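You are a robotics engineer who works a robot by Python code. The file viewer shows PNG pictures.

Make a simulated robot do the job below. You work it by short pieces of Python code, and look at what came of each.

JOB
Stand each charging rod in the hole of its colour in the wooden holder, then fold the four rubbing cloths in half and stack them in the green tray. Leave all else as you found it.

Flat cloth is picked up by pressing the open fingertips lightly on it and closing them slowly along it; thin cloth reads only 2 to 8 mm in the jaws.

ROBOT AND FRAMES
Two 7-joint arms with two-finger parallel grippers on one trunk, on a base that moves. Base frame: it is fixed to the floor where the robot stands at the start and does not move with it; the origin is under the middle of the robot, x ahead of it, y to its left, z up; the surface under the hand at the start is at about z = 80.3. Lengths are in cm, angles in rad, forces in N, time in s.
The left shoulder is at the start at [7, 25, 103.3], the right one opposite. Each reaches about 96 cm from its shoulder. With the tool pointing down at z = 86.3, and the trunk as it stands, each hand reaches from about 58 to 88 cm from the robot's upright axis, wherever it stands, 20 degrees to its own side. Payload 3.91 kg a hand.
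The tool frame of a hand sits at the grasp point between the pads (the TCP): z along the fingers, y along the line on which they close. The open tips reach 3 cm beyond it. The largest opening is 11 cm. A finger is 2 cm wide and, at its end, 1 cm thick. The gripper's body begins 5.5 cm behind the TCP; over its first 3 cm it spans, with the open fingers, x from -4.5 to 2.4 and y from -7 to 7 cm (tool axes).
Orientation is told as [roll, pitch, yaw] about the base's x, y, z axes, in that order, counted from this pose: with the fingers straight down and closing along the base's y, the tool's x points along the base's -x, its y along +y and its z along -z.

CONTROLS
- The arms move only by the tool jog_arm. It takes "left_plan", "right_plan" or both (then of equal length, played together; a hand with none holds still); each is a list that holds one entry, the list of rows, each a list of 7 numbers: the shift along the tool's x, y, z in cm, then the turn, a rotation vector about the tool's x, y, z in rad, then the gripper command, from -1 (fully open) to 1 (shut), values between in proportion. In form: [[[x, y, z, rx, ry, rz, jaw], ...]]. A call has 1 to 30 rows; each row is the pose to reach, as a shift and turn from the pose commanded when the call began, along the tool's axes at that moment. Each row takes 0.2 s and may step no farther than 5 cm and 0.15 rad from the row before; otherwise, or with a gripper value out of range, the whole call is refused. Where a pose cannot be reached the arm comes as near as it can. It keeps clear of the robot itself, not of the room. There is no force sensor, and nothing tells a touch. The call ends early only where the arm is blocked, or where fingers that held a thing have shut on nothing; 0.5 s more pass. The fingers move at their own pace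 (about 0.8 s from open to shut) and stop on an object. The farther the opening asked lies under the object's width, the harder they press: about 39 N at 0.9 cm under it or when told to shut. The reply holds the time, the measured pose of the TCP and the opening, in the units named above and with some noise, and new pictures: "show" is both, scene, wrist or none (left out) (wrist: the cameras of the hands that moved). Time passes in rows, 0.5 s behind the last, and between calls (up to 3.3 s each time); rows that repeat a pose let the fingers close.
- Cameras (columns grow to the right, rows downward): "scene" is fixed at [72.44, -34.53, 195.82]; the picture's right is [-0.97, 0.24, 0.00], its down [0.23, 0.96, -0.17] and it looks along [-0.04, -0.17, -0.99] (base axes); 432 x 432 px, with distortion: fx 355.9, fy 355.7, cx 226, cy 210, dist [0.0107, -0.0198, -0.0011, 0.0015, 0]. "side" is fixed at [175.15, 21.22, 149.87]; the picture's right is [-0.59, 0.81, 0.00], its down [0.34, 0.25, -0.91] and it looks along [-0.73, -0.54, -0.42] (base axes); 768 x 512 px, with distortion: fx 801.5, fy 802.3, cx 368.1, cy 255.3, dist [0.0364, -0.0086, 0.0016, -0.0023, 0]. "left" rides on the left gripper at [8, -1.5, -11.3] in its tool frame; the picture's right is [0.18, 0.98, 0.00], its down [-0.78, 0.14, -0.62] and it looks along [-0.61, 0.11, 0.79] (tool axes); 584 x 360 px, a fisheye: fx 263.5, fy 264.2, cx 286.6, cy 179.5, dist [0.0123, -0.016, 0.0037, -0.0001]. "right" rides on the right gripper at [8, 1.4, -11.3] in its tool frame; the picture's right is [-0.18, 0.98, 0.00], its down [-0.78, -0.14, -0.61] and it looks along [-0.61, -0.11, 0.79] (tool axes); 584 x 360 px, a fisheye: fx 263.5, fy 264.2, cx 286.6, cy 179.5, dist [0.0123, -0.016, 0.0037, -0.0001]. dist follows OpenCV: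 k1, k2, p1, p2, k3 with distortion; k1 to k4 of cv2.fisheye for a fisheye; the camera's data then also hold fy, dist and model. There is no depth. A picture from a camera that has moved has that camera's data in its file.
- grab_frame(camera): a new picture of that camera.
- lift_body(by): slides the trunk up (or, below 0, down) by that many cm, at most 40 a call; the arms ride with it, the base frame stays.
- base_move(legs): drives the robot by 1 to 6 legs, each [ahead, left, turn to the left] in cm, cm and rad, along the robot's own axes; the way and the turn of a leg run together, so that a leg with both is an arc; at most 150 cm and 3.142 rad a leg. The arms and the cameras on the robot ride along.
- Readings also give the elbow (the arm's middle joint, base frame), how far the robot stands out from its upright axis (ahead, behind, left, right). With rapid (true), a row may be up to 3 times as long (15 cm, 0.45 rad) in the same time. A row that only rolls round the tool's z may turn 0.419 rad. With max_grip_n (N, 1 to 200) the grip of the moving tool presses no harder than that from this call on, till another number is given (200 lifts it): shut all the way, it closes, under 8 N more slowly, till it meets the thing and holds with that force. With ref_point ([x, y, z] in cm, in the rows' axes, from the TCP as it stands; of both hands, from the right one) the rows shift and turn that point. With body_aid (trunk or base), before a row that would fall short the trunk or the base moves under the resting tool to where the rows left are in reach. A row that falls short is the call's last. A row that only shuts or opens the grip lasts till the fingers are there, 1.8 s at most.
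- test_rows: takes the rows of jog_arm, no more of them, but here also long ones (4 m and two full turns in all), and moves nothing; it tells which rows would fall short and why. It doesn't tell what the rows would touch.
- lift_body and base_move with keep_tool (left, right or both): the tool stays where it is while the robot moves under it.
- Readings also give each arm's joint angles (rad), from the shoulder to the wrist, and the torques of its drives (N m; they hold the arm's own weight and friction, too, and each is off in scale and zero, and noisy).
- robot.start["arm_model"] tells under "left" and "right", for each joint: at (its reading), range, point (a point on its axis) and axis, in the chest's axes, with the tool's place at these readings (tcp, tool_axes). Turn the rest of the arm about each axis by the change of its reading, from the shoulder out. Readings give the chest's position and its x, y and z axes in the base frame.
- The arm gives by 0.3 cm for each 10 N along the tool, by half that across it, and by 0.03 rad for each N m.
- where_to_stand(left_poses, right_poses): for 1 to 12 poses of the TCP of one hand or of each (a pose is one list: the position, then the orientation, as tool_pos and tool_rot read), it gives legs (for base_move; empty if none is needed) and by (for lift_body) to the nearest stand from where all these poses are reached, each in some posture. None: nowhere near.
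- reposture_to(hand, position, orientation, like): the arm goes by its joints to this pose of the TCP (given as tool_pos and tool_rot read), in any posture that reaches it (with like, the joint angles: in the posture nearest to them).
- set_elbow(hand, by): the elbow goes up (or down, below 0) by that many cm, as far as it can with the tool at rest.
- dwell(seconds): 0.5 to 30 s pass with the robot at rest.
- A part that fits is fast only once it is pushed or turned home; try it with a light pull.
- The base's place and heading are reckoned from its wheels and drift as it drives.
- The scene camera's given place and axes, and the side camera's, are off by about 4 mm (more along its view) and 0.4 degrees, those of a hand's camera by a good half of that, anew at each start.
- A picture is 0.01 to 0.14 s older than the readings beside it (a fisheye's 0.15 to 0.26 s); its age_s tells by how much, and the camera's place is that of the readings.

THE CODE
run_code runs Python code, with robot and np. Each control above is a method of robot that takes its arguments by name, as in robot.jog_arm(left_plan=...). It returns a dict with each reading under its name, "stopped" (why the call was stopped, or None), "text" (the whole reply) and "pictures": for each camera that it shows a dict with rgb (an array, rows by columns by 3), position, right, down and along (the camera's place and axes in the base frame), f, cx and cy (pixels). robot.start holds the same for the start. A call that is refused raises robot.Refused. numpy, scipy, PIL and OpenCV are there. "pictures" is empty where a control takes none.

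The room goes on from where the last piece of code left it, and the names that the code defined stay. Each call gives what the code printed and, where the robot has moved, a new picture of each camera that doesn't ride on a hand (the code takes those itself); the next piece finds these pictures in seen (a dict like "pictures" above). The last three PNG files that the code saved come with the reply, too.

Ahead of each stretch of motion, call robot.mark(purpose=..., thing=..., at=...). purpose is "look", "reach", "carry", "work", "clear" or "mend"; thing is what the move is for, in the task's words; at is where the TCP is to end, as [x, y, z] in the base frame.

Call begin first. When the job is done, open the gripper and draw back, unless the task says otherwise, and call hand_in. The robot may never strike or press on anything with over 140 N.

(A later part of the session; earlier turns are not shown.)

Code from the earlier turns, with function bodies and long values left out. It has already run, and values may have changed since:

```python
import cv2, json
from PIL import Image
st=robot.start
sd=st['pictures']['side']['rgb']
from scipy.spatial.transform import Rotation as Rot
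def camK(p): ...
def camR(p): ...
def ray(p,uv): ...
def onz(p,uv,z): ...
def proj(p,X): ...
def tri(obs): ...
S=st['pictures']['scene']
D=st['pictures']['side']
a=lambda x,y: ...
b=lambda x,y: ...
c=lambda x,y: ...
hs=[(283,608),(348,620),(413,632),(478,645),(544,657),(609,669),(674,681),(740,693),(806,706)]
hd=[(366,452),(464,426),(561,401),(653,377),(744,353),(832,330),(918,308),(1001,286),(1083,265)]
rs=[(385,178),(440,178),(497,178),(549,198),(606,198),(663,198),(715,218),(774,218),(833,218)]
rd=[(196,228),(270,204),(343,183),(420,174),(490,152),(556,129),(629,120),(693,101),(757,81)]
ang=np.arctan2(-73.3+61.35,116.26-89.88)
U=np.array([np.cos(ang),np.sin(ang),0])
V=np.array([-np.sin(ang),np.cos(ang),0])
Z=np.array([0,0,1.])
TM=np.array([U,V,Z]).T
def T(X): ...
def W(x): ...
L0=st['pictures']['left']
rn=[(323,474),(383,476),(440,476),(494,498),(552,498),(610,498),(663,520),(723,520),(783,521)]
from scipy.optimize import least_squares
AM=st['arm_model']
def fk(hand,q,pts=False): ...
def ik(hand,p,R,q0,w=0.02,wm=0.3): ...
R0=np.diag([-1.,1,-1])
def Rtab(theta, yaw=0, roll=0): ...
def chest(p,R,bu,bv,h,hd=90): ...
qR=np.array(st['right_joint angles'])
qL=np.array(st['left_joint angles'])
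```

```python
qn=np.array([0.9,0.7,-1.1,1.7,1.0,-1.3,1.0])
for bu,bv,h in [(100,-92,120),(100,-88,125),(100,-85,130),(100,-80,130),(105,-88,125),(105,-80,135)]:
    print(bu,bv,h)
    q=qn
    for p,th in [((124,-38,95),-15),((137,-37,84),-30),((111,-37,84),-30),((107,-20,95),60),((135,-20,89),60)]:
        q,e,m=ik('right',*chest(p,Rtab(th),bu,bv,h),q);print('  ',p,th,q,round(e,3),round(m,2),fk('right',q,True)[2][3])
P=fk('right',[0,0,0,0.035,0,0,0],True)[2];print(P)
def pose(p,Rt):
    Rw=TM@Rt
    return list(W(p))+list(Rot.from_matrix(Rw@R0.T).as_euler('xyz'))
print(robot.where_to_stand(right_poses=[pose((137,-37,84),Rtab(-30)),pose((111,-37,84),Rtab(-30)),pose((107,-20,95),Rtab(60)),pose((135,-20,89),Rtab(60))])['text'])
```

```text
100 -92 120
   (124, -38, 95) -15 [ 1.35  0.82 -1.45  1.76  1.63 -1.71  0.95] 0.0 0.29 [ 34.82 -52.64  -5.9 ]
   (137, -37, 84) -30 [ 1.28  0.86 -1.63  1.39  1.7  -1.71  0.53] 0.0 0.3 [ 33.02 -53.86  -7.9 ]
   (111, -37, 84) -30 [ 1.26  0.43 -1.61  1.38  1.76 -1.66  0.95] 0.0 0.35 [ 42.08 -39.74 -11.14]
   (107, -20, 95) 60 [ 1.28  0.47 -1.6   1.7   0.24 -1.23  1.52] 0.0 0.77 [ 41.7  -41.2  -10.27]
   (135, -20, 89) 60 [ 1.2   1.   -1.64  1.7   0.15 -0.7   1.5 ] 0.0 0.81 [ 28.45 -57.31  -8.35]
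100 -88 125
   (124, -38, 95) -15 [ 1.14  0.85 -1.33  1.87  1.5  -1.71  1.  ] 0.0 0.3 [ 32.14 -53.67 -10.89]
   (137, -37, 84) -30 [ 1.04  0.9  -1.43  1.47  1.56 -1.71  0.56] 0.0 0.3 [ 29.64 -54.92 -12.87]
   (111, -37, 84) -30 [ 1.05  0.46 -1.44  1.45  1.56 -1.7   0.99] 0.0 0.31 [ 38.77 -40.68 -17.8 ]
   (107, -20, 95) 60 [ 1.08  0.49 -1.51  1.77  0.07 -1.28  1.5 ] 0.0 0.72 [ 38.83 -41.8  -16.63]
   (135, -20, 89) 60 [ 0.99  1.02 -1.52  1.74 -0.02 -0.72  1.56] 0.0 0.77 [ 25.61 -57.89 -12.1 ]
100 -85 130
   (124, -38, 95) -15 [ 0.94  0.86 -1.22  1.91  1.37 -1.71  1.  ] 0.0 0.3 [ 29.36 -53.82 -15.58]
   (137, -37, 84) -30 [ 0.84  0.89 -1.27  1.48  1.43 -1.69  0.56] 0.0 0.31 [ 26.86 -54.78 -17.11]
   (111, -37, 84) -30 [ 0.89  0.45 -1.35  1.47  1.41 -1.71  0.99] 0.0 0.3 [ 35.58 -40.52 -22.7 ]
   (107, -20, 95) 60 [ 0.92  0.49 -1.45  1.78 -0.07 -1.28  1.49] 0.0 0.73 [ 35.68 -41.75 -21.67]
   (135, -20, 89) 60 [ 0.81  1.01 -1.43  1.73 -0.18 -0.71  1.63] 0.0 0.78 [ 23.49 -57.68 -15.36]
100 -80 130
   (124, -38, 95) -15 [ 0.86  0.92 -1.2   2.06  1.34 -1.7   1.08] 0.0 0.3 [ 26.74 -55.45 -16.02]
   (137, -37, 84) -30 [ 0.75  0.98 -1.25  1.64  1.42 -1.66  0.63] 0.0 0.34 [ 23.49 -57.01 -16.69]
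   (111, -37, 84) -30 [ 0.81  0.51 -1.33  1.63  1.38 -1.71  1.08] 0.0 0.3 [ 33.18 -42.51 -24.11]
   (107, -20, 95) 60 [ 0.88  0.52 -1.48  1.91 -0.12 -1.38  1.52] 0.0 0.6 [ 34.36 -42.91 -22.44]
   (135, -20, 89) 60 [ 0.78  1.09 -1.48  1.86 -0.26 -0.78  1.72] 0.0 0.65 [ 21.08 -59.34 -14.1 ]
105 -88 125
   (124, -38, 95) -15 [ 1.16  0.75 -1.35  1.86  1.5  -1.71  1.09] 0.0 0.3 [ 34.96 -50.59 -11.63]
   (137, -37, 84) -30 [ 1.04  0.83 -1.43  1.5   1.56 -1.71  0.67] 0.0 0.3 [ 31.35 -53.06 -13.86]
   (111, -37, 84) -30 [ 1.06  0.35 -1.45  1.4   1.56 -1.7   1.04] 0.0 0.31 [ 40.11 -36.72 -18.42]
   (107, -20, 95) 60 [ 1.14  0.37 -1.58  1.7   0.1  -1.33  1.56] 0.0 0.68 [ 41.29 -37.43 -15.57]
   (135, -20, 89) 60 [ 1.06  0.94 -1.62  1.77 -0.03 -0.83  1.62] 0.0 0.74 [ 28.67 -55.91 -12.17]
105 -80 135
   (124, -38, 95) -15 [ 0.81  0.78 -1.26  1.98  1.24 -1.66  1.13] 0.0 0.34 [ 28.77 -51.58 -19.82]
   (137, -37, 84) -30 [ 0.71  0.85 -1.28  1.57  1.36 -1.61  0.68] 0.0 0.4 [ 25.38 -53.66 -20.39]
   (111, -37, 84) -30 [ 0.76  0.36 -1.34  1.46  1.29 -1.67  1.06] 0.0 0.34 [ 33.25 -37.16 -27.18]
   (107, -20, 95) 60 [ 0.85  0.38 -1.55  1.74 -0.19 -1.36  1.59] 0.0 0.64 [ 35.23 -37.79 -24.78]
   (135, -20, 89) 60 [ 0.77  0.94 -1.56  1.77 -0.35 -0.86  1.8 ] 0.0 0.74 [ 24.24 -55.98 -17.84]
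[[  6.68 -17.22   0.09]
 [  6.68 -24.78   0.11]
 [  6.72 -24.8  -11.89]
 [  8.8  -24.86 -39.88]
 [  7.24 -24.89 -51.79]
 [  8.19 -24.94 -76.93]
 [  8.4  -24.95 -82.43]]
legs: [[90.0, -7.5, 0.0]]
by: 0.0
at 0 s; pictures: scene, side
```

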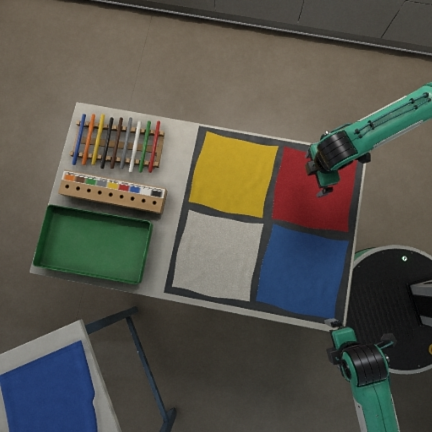

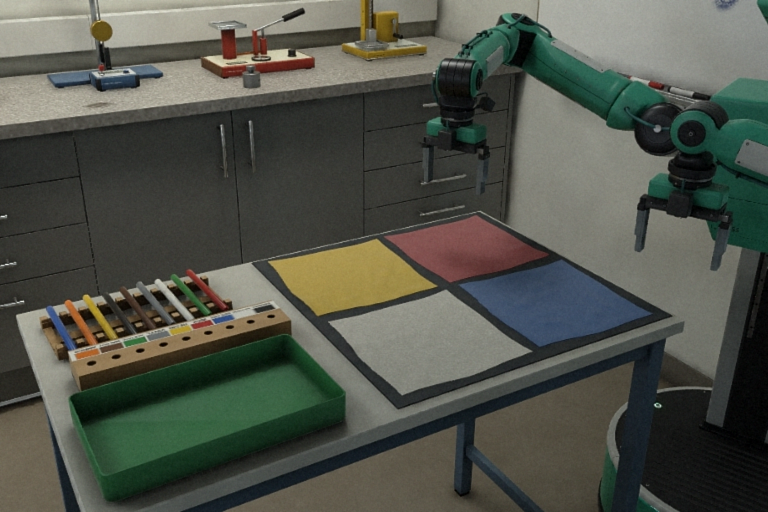

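```python
def grab(cam,n=1):
    ps=[]
    for i in range(n):
        r=robot.grab_frame(camera=cam);ps.append(r['pictures'][cam])
    p=dict(ps[-1]);p['rgbf']=np.mean([q['rgb'].astype(np.float32) for q in ps],0);p['rgb']=p['rgbf'].round().astype(np.uint8)
    for k in ('position','right','down','along'): p[k]=np.mean([q[k] for q in ps],0)
    p['rd']={k:v for k,v in r.items() if k not in('pictures',)}
    return p
S0=grab('scene',6);D0=grab('side',6)
print(S0['rd'])
def sim(legs,u=0,v=0,h=np.radians(24.37)-0.005):
    out=[]
    for a_,l_,t_ in legs:
        for i in range(100):
            hm=h+t_/200
            u+=(a_*np.cos(hm)-l_*np.sin(hm))/100;v+=(a_*np.sin(hm)+l_*np.cos(hm))/100;h+=t_/100;out.append((u,v,h))
    return np.array(out)
h0=np.radians(24.37)-0.005;turn=np.pi/2-h0;d=np.radians(-92)-h0
legs=[[35*np.cos(d),35*np.sin(d),0],[58*turn*np.cos(d),58*turn*np.sin(d),turn]]
e=sim(legs,*T([-.31,-.21,0])[:2])[-1]
legs.append([-85-e[1],-(102-e[0]),0])
legs=[[round(float(x),3) for x in l] for l in legs]
pth=sim(legs,*T([-.31,-.21,0])[:2]);print(legs,pth[[99,199,299]],np.hypot(pth[:,0]-45,pth[:,1]+44).min())
robot.mark(purpose='reach',thing='charging rods',at=W((124,-38,97)).tolist())
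r=robot.base_move(legs=legs);print(r['text'])
```

```text
{'stopped': None, 'text': 'taken', 'taken': ''}
[[-15.389, -31.435, 0.0], [-29.338, -59.931, 1.15], [4.415, -70.954, 0.0]] [[ -1.42 -35.3    0.42]
 [ 31.04 -89.42   1.57]
 [101.99 -85.04   1.57]] 44.47857920141358
time: 9.1
left_tool_pos: [85.98, -76.64, 97.03]
left_tool_rot: [0.0, 0.002, 1.169]
left_gripper_width: 11.0
left_joint angles: [1.667, 0.108, -1.342, 1.644, -1.457, 1.799, -1.58]
left_joint torques: [21.19, 0.31, 12.85, -0.95, 0.15, -0.37, -0.04]
left_elbow: [51.69, -64.89, 107.59]
right_tool_pos: [126.07, -102.39, 97.59]
right_tool_rot: [-0.007, -0.002, 1.168]
right_gripper_width: 11.0
right_joint angles: [0.281, 1.955, -0.218, 1.911, 1.936, -1.52, 0.234]
right_joint torques: [9.71, 20.33, 9.09, -3.66, -0.13, 0.31, -0.21]
right_elbow: [117.59, -138.7, 117.8]
trunk travel left (down, up): [-46.8, 47.2]
robot x, y, heading: [58.46, -118.3, 1.167]
stands out: [55.0, 29.0, 33.0, 70.0]
chest position: [58.72, -118.44, 103.26]
chest axes: [[0.3942, 0.919, -0.0028], [-0.919, 0.3942, 0.0016], [0.0025, 0.0019, 1.0]]
cut short: leg 2
at 9 s; pictures: scene, side
```

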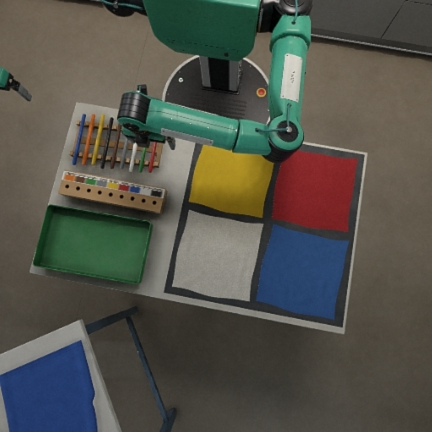

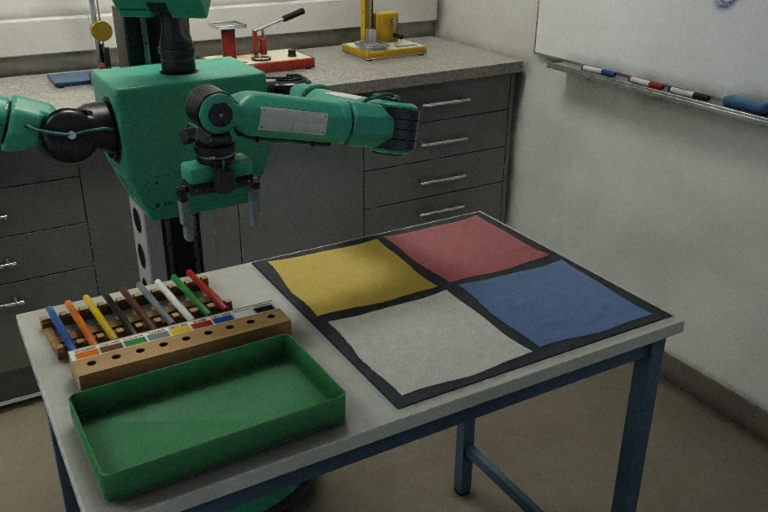

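```python
print({k:v for k,v in r.items() if k not in('pictures','text')})
last=r
L1=grab('left',4);R1=grab('right',2);S1=grab('scene',4);D1=grab('side',4)
print(T(r['left_tool_pos']),T(r['right_tool_pos']),T([*r['robot x, y, heading'][:2],0]))
def show(p,name,box=None,s=2,pts=None,gain=1):
    im=p['rgb'] if isinstance(p,dict) else p
    if box is None: box=(0,0,im.shape[1],im.shape[0])
    x0,y0,x1,y1=[int(v) for v in box];x0=max(x0,0);y0=max(y0,0)
    im=np.clip(im[y0:y1,x0:x1].astype(np.float32)*gain,0,255).astype(np.uint8)
    im=cv2.resize(im,None,fx=s,fy=s,interpolation=cv2.INTER_CUBIC).copy()
    if pts is not None:
        for u_,v_ in np.array(pts).reshape(-1,2):
            cv2.drawMarker(im,(int(round((u_-x0+.5)*s-.5)),int(round((v_-y0+.5)*s-.5))),(255,0,255),cv2.MARKER_CROSS,9,1)
    if name: Image.fromarray(im).save(name)
    return im
holes0=np.array([[135.39-i*3.576,-18.54,84.8] for i in range(9)])
rodsN=np.array([T(onz(S,a(*f_),82.8)) for f_ in rs]);rodsF=np.array([T(onz(S,a(*f_),82.8)) for f_ in rn])
show(L1,'a.png',pts=proj(L1,W(np.r_[holes0,rodsN,rodsF])),gain=1.3)
show(R1,'b.png')
```

```text
{'stopped': None, 'time': 9.1, 'left_tool_pos': [85.98, -76.64, 97.03], 'left_tool_rot': [0.0, 0.002, 1.169], 'left_gripper_width': 11.0, 'left_joint angles': [1.667, 0.108, -1.342, 1.644, -1.457, 1.799, -1.58], 'left_joint torques': [21.19, 0.31, 12.85, -0.95, 0.15, -0.37, -0.04], 'left_elbow': [51.69, -64.89, 107.59], 'right_tool_pos': [126.07, -102.39, 97.59], 'right_tool_rot': [-0.007, -0.002, 1.168], 'right_gripper_width': 11.0, 'right_joint angles': [0.281, 1.955, -0.218, 1.911, 1.936, -1.52, 0.234], 'right_joint torques': [9.71, 20.33, 9.09, -3.66, -0.13, 0.31, -0.21], 'right_elbow': [117.59, -138.7, 117.8], 'trunk travel left (down, up)': [-46.8, 47.2],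 'robot x, y, heading': [58.46, -118.3, 1.167], 'stands out': [55.0, 29.0, 33.0, 70.0], 'chest position': [58.72, -118.44, 103.26], 'chest axes': [[0.3942, 0.919, -0.0028], [-0.919, 0.3942, 0.0016], [0.0025, 0.0019, 1.0]], 'cut short': 'leg 2'}
[109.94 -34.33  97.03] [157.09 -41.25  97.59] [102.07 -83.64   0.  ]
at 9 s; pictures: a.png, b.png
```

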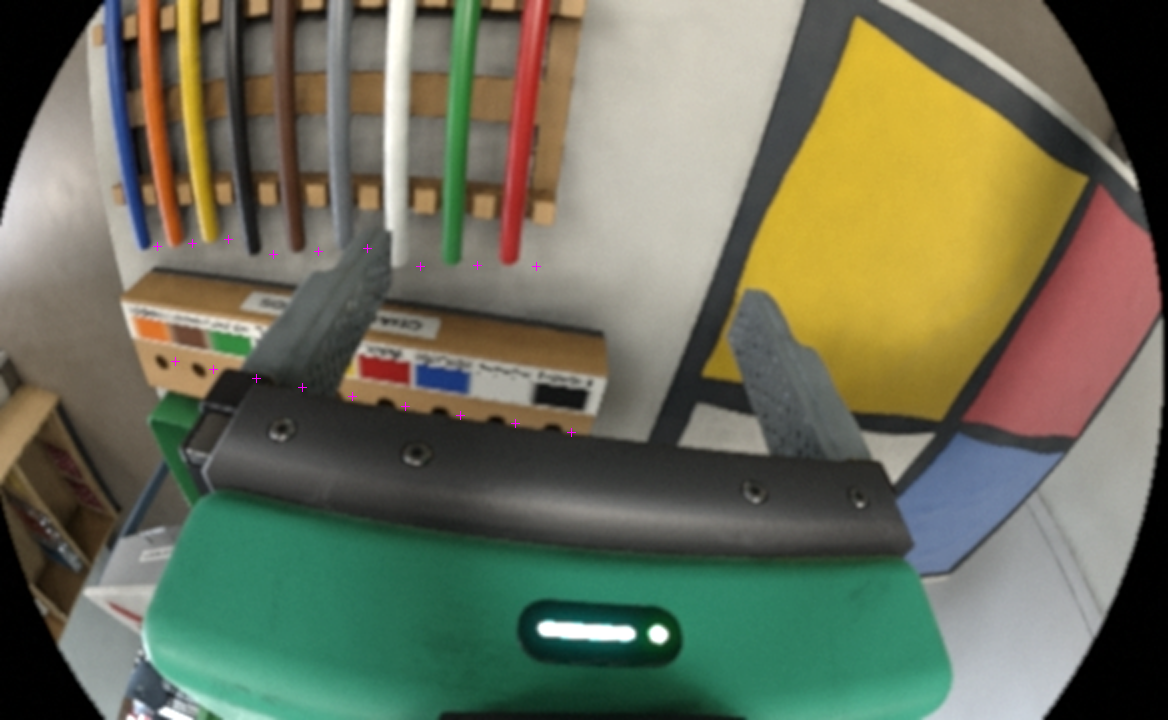

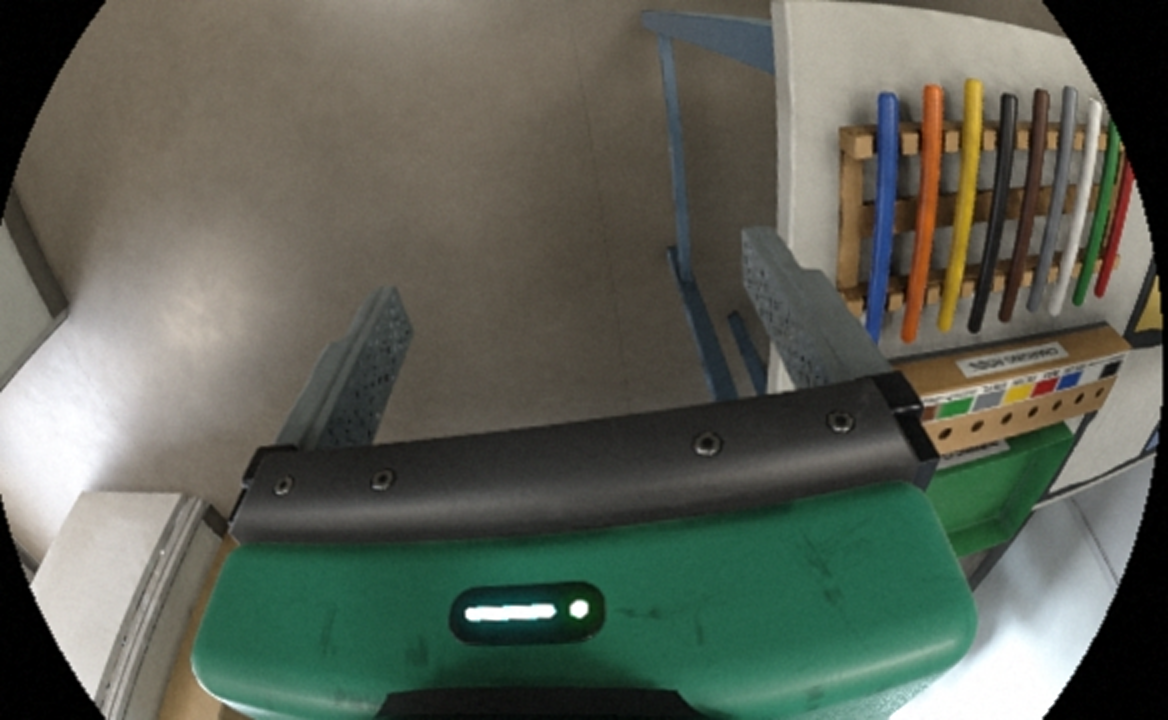

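```python
h2=lambda x,y:((x+.5)/2-.5,(y+.5)/2-.5)
print('L',T(onz(L1,[h2(144,246),h2(176,243),h2(209,238),h2(254,251),h2(297,248),h2(452,260),h2(510,261)],82.8))-rodsF[[0,1,2,3,4,7,8]])
print('R',T(onz(R1,[h2(887,96),h2(933,88),h2(974,82),h2(1009,96),h2(1042,92),h2(1071,90)],82.8))-rodsN[:6])
print('R',T(onz(R1,[h2(909,338),h2(945,328),h2(975,329),h2(1006,318)],82.8))-rodsF[1:5])
from scipy.spatial.transform import Slerp
def meas(hand,r=None):
    r=r or last
    return T(r[hand+'_tool_pos']),TM.T@Rot.from_euler('xyz',r[hand+'_tool_rot']).as_matrix()@R0
CMD={};JAW={'left':-1.,'right':-1.}
def resync():
    for h in('left','right'): CMD[h]=meas(h)
def jw(w): return float(np.clip(1-2*w/11,-1,1))
def rows_of(hand,path):
    p0,Rr=CMD[hand]
    return [[*map(float,Rr.T@(np.array(p)-p0)),*map(float,Rot.from_matrix(Rr.T@R).as_rotvec()),float(j)] for p,R,j in path]
def jog(left=None,right=None,test=False,**kw):
    global last
    args={}
    if left is not None: args['left_plan']=[rows_of('left',left)]
    if right is not None: args['right_plan']=[rows_of('right',right)]
    if test: return robot.test_rows(**args)
    r=robot.jog_arm(**args,**kw);last=r
    extra={k:v for k,v in r.items() if k not in st and k not in('pictures',)}
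    bad=bool(r['stopped']) or bool(extra)
    for h,pa in(('left',left),('right',right)):
        if pa is None: continue
        m=meas(h);JAW[h]=pa[-1][2]
        e=m[0]-pa[-1][0];er=Rot.from_matrix(m[1]@pa[-1][1].T).as_rotvec()
        print(h,'at',m[0],'err',e,np.round(er,3).tolist(),'w',r[h+'_gripper_width'],'q',np.array(r[h+'_joint angles']),'chest z',r['chest position'][2])
        CMD[h]=(np.array(pa[-1][0],float),pa[-1][1])
        if bad: CMD[h]=m
    if bad: print('!!',r['stopped'],extra)
    return r
def line(A,B,n,j0,j1=None,ease=True):
    j1=j0 if j1 is None else j1
    sl=Slerp([0,1],Rot.from_matrix([A[1],B[1]]));out=[]
    for i in range(1,n+1):
        s=i/n
        if ease: s=0.5*s+0.5*(0.5-0.5*np.cos(np.pi*s))
        out.append((np.array(A[0])*(1-s)+np.array(B[0])*s,sl(min(s,1)).as_matrix(),j0+(j1-j0)*s))
    return out
def nrows(A,B,dp=4.5,dr=0.14):
    return int(max(1,np.ceil(1.3*max(np.linalg.norm(np.array(A[0])-B[0])/dp,Rot.from_matrix(A[1]@B[1].T).magnitude()/dr))))
parkL=(np.array([85.,-22,104]),Rtab(28,yaw=-90));print(parkL[1])
print(ik('left',*chest(*parkL,102,-83.6,128),qL))
robot.mark(purpose='reach',thing='orange charging rod',at=W((135.3,-34,96)).tolist())
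last=robot.lift_body(by=25);resync();print(last['text'])
pa=line(CMD['left'],parkL,nrows(CMD['left'],parkL),-1);print(len(pa));print(jog(left=pa,test=True)['text'])
```

```text
L [[ 1.35  0.15  0.  ]
 [ 1.44  0.15  0.  ]
 [ 1.56  0.11  0.  ]
 [ 1.36 -0.02  0.  ]
 [ 1.38  0.    0.  ]
 [ 1.41 -0.09  0.  ]
 [ 1.45 -0.05  0.  ]]
R [[ 2.76 -0.15  0.  ]
 [ 2.67 -0.18  0.  ]
 [ 2.72 -0.18  0.  ]
 [ 2.8  -0.21  0.  ]
 [ 2.81 -0.2   0.  ]
 [ 2.85 -0.12  0.  ]]
R [[ 2.72 -0.4   0.  ]
 [ 2.64 -0.28  0.  ]
 [ 2.71 -0.47  0.  ]
 [ 2.69 -0.52  0.  ]]
[[-0.88 -0.    0.47]
 [-0.    1.    0.  ]
 [-0.47  0.   -0.88]]
(array([ 2.09,  0.57, -2.57,  1.96, -1.87,  0.25, -3.  ]), np.float64(1.6718847257402105), np.float64(6.830092047493963e-13))
time: 12.7
left_tool_pos: [86.17, -76.62, 121.94]
left_tool_rot: [0.002, 0.002, 1.169]
left_gripper_width: 11.0
left_joint angles: [1.669, 0.108, -1.344, 1.642, -1.454, 1.799, -1.58]
left_joint torques: [21.38, 0.68, 13.68, -0.54, 0.31, -0.17, -0.03]
left_elbow: [51.7, -64.91, 132.5]
right_tool_pos: [126.26, -102.34, 122.48]
right_tool_rot: [-0.005, -0.002, 1.168]
right_gripper_width: 11.0
right_joint angles: [0.283, 1.957, -0.22, 1.911, 1.939, -1.52, 0.232]
right_joint torques: [9.79, 21.87, 9.51, -3.97, 0.06, 0.08, -0.09]
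right_elbow: [117.5, -138.79, 142.79]
trunk travel left (down, up): [-71.8, 22.2]
robot x, y, heading: [58.45, -118.3, 1.167]
stands out: [55.0, 29.0, 33.0, 70.0]
chest position: [58.88, -118.39, 128.12]
chest axes: [[0.3942, 0.919, -0.0033], [-0.919, 0.3942, 0.0022], [0.0033, 0.0021, 1.0]]
16
left hand would fall short: row 11, 12, 13, 14, 15, 16 (row 11: joint 7 at its end (1 is at the shoulder); short by 2.3 cm and 0.122 rad; another posture of the arm reaches the last pose; with body_aid the robot looks for a place from which the rows are in reach)
at 13 s; pictures: scene, side
```

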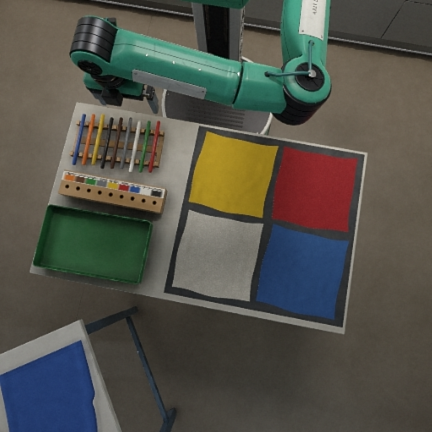

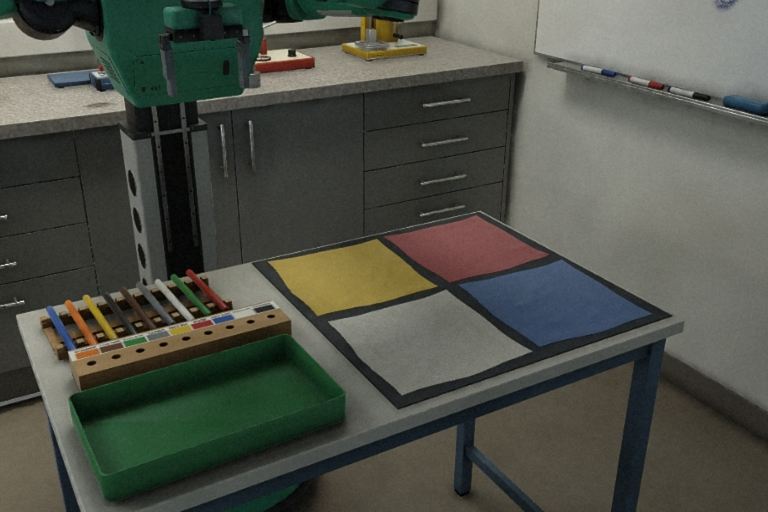

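```python
def tochest(p,R,r=None):
    r=r or last
    C=np.array(r['chest axes']).T;u_,s_,v_=np.linalg.svd(C);C=u_@v_
    return C.T@(W(p)-r['chest position']),C.T@TM@R
def Rrod(theta): return Rtab(theta,yaw=3.8)
def ikpath(hand,q0,q1):
    for s in np.linspace(0,1,6):
        p,R=fk(hand,q0*(1-s)+q1*s);C=np.array(last['chest axes']).T
        print('   ',T(C@p+last['chest position']),T(C@R[:,2]))
qa,e,m=ik('left',*tochest(*parkL),np.array([1.2,.6,-1.3,1.6,-1.5,1.3,2.1]));print(qa,e,m);ikpath('left',np.array(last['left_joint angles']),qa)
qb,e,m=ik('left',*tochest(*parkL),np.array([1.2,.6,-1.3,1.6,1.5,-1.3,-1.]));print(qb,e,m);ikpath('left',np.array(last['left_joint angles']),qb)
Rg=Rrod(-30);gp=np.array([136.0,-37.5,82.8]);hov=(gp-Rg[:,2]*13,Rg);print(hov)
qc,e,m=ik('right',*tochest(*hov),np.array([1.1,.9,-1.35,1.6,1.5,-1.7,.6]));print(qc,e,m);ikpath('right',np.array(last['right_joint angles']),qc)
```

```text
[ 1.22  0.75 -1.26  1.63 -1.48  1.3   2.34] 3.631483774128166e-05 0.6571317527946934
    [109.87 -34.54 122.13] [ 0.  0. -1.]
    [106.24 -30.86 119.19] [ 0.13 -0.06 -0.99]
    [101.94 -27.62 115.8 ] [ 0.25 -0.09 -0.96]
    [ 96.96 -24.98 112.04] [ 0.35 -0.09 -0.93]
    [ 91.3  -23.06 108.05] [ 0.42 -0.06 -0.9 ]
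    [ 85. -22. 104.] [ 0.47  0.   -0.88]
[ 1.2   0.74 -1.22  1.63  1.65 -1.32 -0.79] 2.6355816288100784e-05 0.6856884802461096
    [109.87 -34.54 122.13] [ 0.  0. -1.]
    [116.1  -39.07 127.05] [ 0.65 -0.5  -0.58]
    [115.64 -29.84 136.78] [ 0.97 -0.21  0.14]
    [106.28 -13.49 133.22] [0.84 0.52 0.18]
    [ 94.11  -9.22 116.3 ] [ 0.57  0.67 -0.47]
    [ 85. -22. 104.] [ 0.47  0.   -0.88]
(array([135.57, -31.01,  94.06]), array([[ 0.06, -1.  ,  0.03],
       [-0.86, -0.07, -0.5 ],
       [ 0.5 ,  0.  , -0.87]]))
[ 1.32  0.89 -1.66  1.54  1.72 -1.71  0.61] 0.00012739283200587895 0.29469834751889934
    [157.02 -41.45 122.76] [ 0.01  0.01 -1.  ]
    [158.11 -41.55 113.89] [-0.17 -0.07 -0.98]
    [154.57 -39.78 105.38] [-0.29 -0.19 -0.94]
    [148.11 -36.98  98.97] [-0.31 -0.32 -0.9 ]
    [141.06 -34.03  95.23] [-0.2  -0.45 -0.87]
    [135.57 -31.01  94.06] [ 0.03 -0.5  -0.87]
at 13 s; pictures: none, as the robot has not moved
```

```python
def repost(hand,P,like):
    global last
    ps=pose(*P)
    last=robot.reposture_to(hand=hand,position=[float(x) for x in ps[:3]],orientation=[float(x) for x in ps[3:]],like=[float(x) for x in like])
    m=meas(hand);print(hand,last['stopped'],m[0]-P[0],np.round(Rot.from_matrix(m[1]@P[1].T).as_rotvec(),3).tolist(),last[hand+'_joint angles'],last['chest position'],last['time'])
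    CMD[hand]=(np.array(P[0],float),P[1])
robot.mark(purpose='clear',thing='left hand, out of the way of the charging rods',at=W(parkL[0]).tolist())
repost('left',parkL,qa)
robot.mark(purpose='reach',thing='orange charging rod',at=W(hov[0]).tolist())
repost('right',hov,qc)
R2=grab('right',4);L2=grab('left',4)
show(R2,'a.png');show(L2,'b.png')
```

```text
left None [0.01 0.01 0.04] [-0.0, -0.001, -0.001] [1.229, 0.756, -1.267, 1.637, -1.471, 1.293, 2.347] [58.71, -118.34, 128.2] 18.3
right None [-0.02  0.01 -0.02] [-0.002, 0.002, -0.003] [1.374, 0.89, -1.738, 1.552, 1.756, -1.674, 0.614] [58.69, -118.18, 128.24] 21.9
at 22 s; pictures: scene, side, a.png, b.png
```

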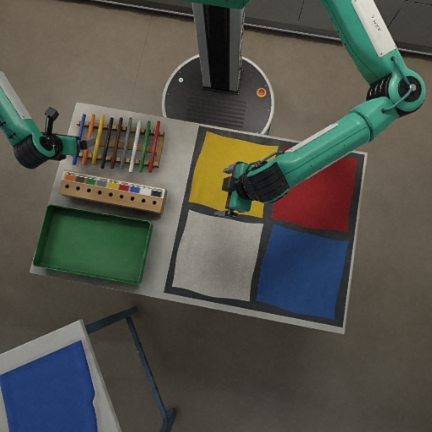

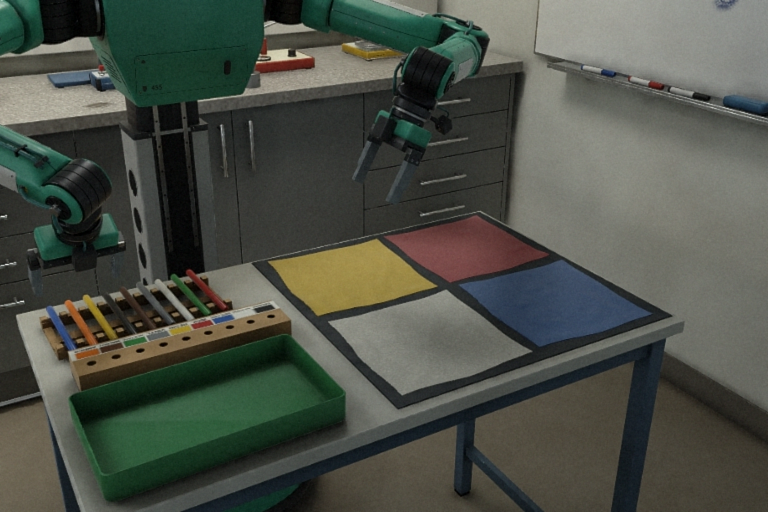

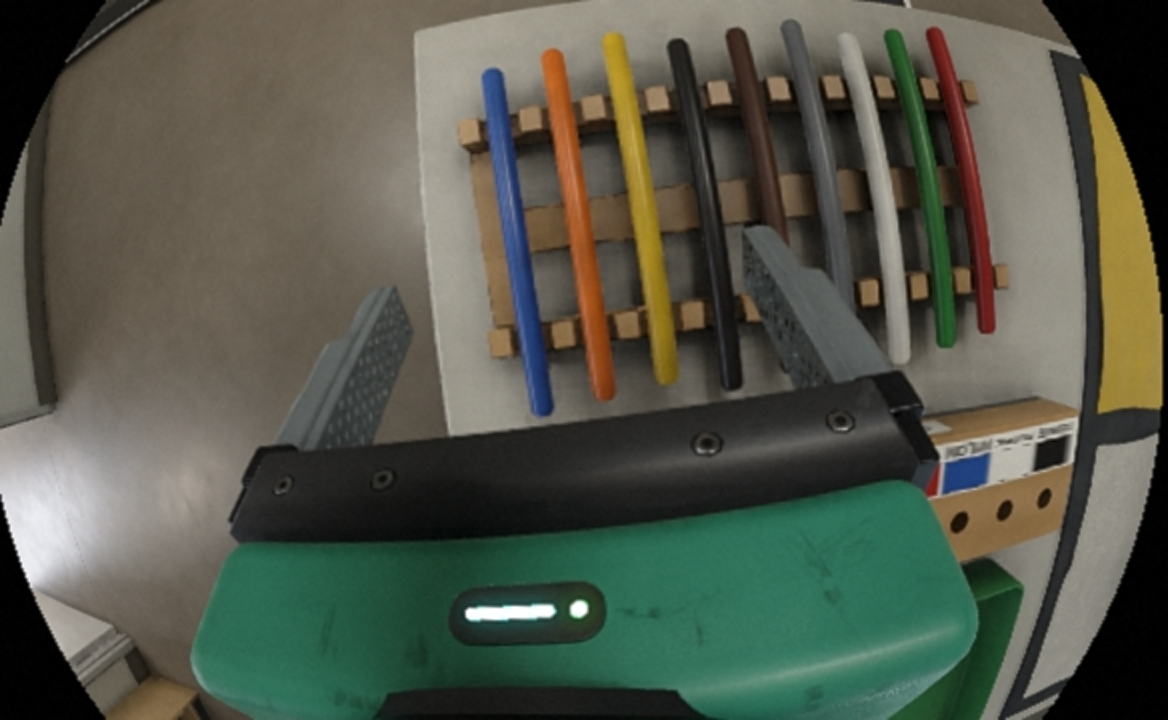

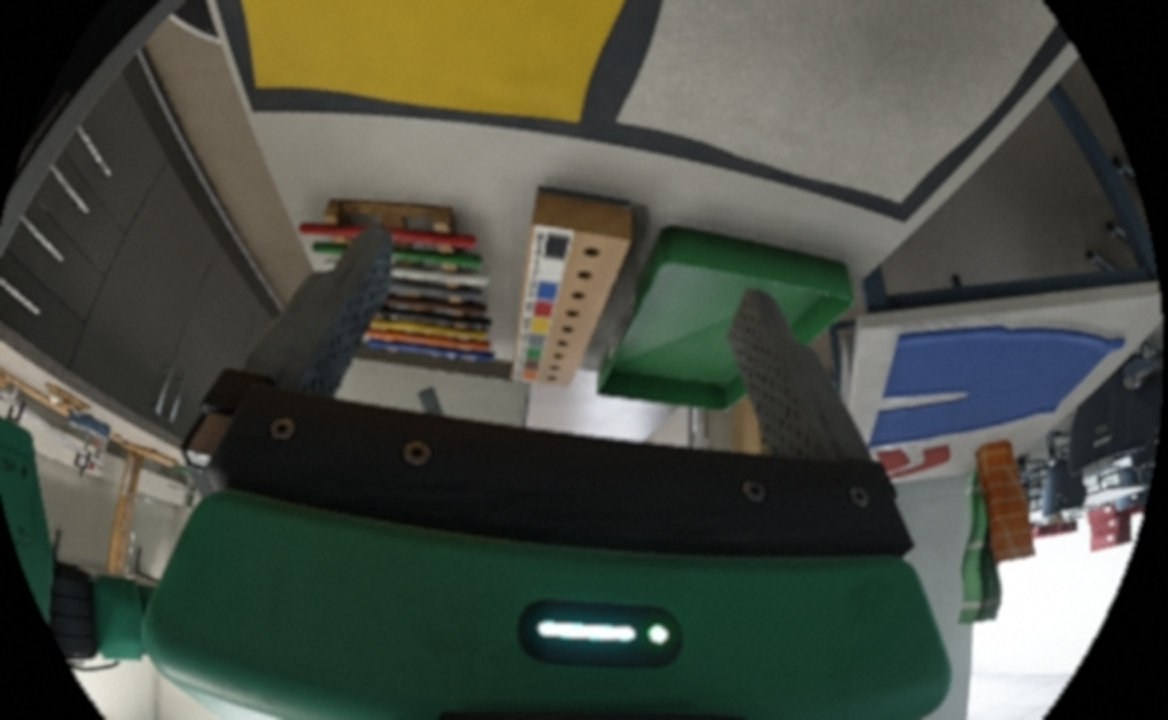

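```python
def tcam(p):
    q=dict(p)
    for k in('position','right','down','along'): q[k]=T(p[k])
    return q
names=['blue','orange','yellow','black','brown','grey','white','green','red']
R2t=tcam(R2)
n2=[(492,77),(552,57),(614,41),(678,47),(736,36),(790,27),(847,40),(893,37),(934,34)]
f2={0:(541,408),1:(603,392),2:(665,377),3:(731,381),6:(900,355),7:(945,340),8:(986,326)}
for z in(82.3,82.8,83.3):
    N=onz(R2t,[h2(*x) for x in n2],z);F=onz(R2t,[h2(*x) for x in f2.values()],z)
    print(z,'\n',(N-rodsN)[:,:2].T,'\n',(F-rodsF[list(f2)])[:,:2].T)
print(onz(R2t,[h2(960,522),h2(1005,510),h2(1045,498)],84.8)-holes0[6:])
# camera in tool frame
def cam_in_tool(p,P):
    q=dict(p);q['position']=P[1].T@(p['position']-P[0])
    for k in('right','down','along'): q[k]=P[1].T@p[k]
    return q
RT=cam_in_tool(R2t,meas('right'));print({k:RT[k] for k in('position','right','down','along')})
tp=[[x,y,3] for x in(-1,1) for y in(-6.5,-5.5,5.5,6.5)]+[[x,y,0] for x in(-1,1) for y in(-5.5,5.5)]
i1=show(R2,None,(130,120,230,230),7,proj(RT,tp),1.3);i2=show(R2,None,(355,100,455,210),7,proj(RT,tp),1.3)
Image.fromarray(np.hstack([i1,i2])).save('a.png')
show(R2,'b.png',(220,10,420,215),6)
```

```text
82.3 
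 [[2.46 2.34 2.27 2.23 2.23 2.25 2.11 2.23 2.34]
 [0.14 0.09 0.14 0.13 0.15 0.12 0.1  0.21 0.2 ]] 
 [[ 2.51  2.6   2.57  2.48  2.25  2.39  2.47]
 [-0.07 -0.15 -0.07 -0.26 -0.29 -0.26 -0.29]]
82.8 
 [[2.36 2.29 2.29 2.31 2.37 2.45 2.38 2.56 2.73]
 [0.37 0.32 0.39 0.37 0.4  0.38 0.35 0.46 0.47]] 
 [[ 2.43  2.58  2.6   2.58  2.54  2.74  2.88]
 [-0.18 -0.25 -0.16 -0.36 -0.38 -0.34 -0.36]]
83.3 
 [[2.25 2.25 2.3  2.39 2.51 2.66 2.65 2.88 3.12]
 [0.59 0.56 0.63 0.6  0.64 0.64 0.6  0.72 0.74]] 
 [[ 2.34  2.55  2.64  2.68  2.83  3.09  3.29]
 [-0.29 -0.35 -0.25 -0.46 -0.47 -0.42 -0.43]]
[[ 2.11 -0.02  0.  ]
 [ 2.14 -0.04  0.  ]
 [ 2.09 -0.07  0.  ]]
{'position': array([  8.09,   1.45, -11.32]), 'right': array([-0.18,  0.98,  0.  ]), 'down': array([-0.78, -0.14, -0.61]), 'along': array([-0.6 , -0.11,  0.79])}
at 22 s; pictures: a.png, b.png
```

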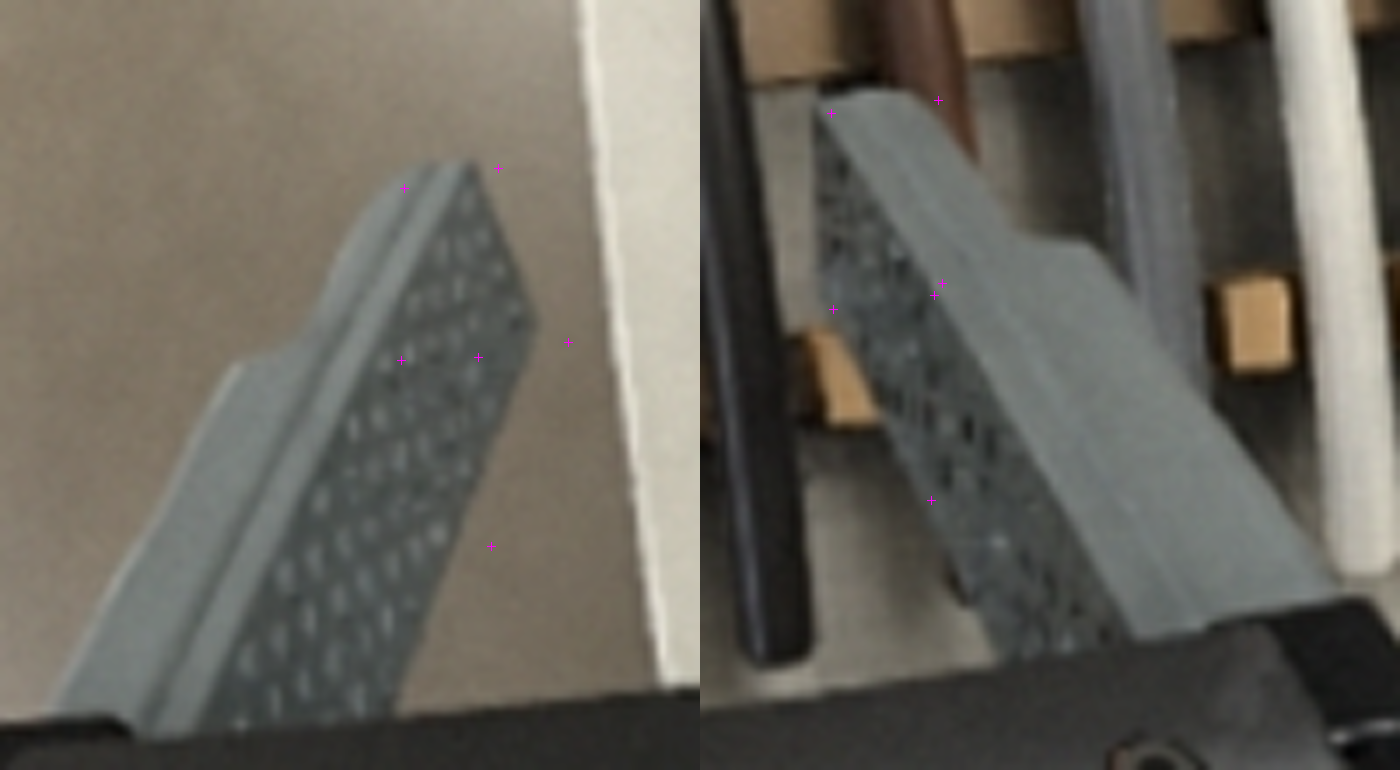

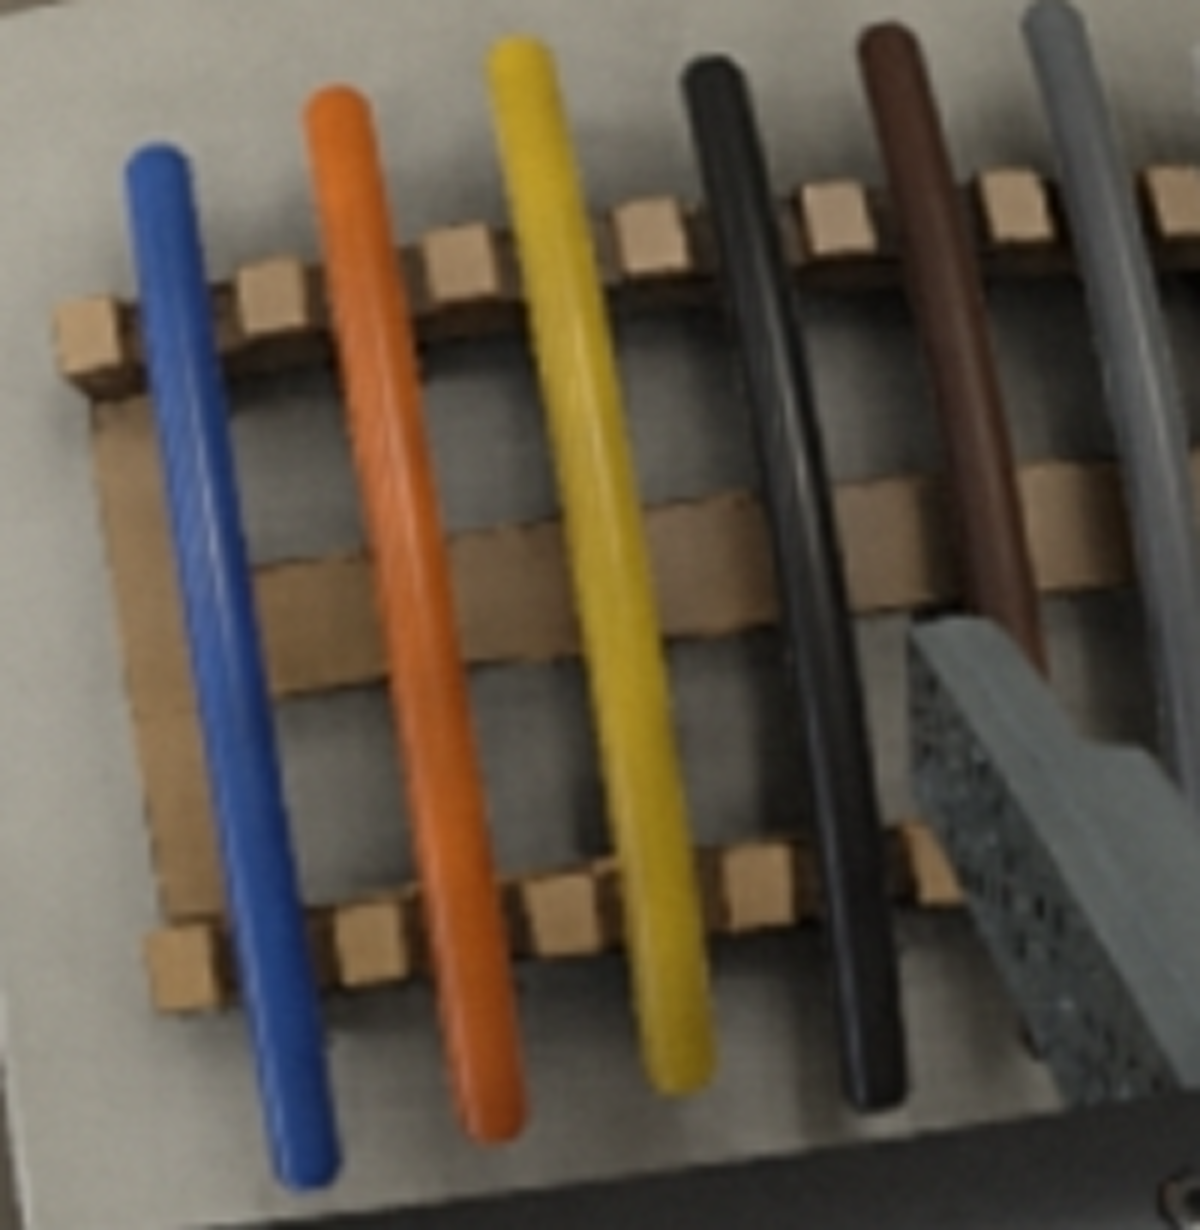

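```python
def onplane(p,uv,n,d0):
    d=ray(p,uv);o=np.array(p['position']);t=(d0-o@n)/(d@n);return (o+d*t[:,None]).squeeze()
cr=lambda x,y:(355+(x-700+.5)/7-.5,100+(y+.5)/7-.5);cl=lambda x,y:(130+(x+.5)/7-.5,120+(y+.5)/7-.5)
print(onplane(RT,[cr(818,103),cr(910,90),cr(1020,232),cr(1090,243),cr(1135,640),cr(1330,590)],np.array([1.,0,0]),1))
print(onplane(RT,[cl(470,160),cl(385,185),cl(300,345),cl(235,365)],np.array([1.,0,0]),1))
rN=rodsN+[2.1,0.15,-0.35];rF=rodsF+[2.2,-0.15,-0.35]
def grasp_pose(i,back=0,along=6.6,zc=2.1):
    d=(rF[i]-rN[i]);d/=np.linalg.norm(d)
    R=Rrod(-30);return (rN[i]+d*along-R[:,2]*(zc+back),R)
P=grasp_pose(1,3.8);print(P[0])
robot.mark(purpose='reach',thing='orange charging rod',at=W(grasp_pose(1)[0]).tolist())
pa=line(CMD['right'],P,5,jw(2.2))
jog(right=pa)
R3=tcam(grab('right',4));P3=CMD['right']
show(R3,'a.png',pts=proj(R3,np.r_[rN,rF]))
show(R3,'b.png',(220,60,380,220),7,proj(cam_in_tool(R3,meas('right')),[[x,y,3] for x in(-1,1) for y in(-1.1,1.1)]))
```

```text
[[ 1.    5.44  3.22]
 [ 1.    6.32  3.27]
 [ 1.    6.35  0.59]
 [ 1.    6.83  0.31]
 [ 1.    5.4  -4.01]
 [ 1.    6.77 -3.88]]
[[ 1.   -5.89  3.3 ]
 [ 1.   -6.77  3.15]
 [ 1.   -6.67  0.52]
 [ 1.   -7.29  0.4 ]]
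[135.63 -34.86  87.56]
right at [135.59 -34.88  87.59] err [-0.04 -0.02  0.03] [-0.006, 0.001, -0.004] w 2.22 q [ 1.26  0.91 -1.76  1.6   1.68 -1.56  0.63] chest z 128.24
!! None {"right joints allow a turn about the tool's z of": [2.269, -3.491]}
at 23 s; pictures: scene, side, a.png, b.png
```

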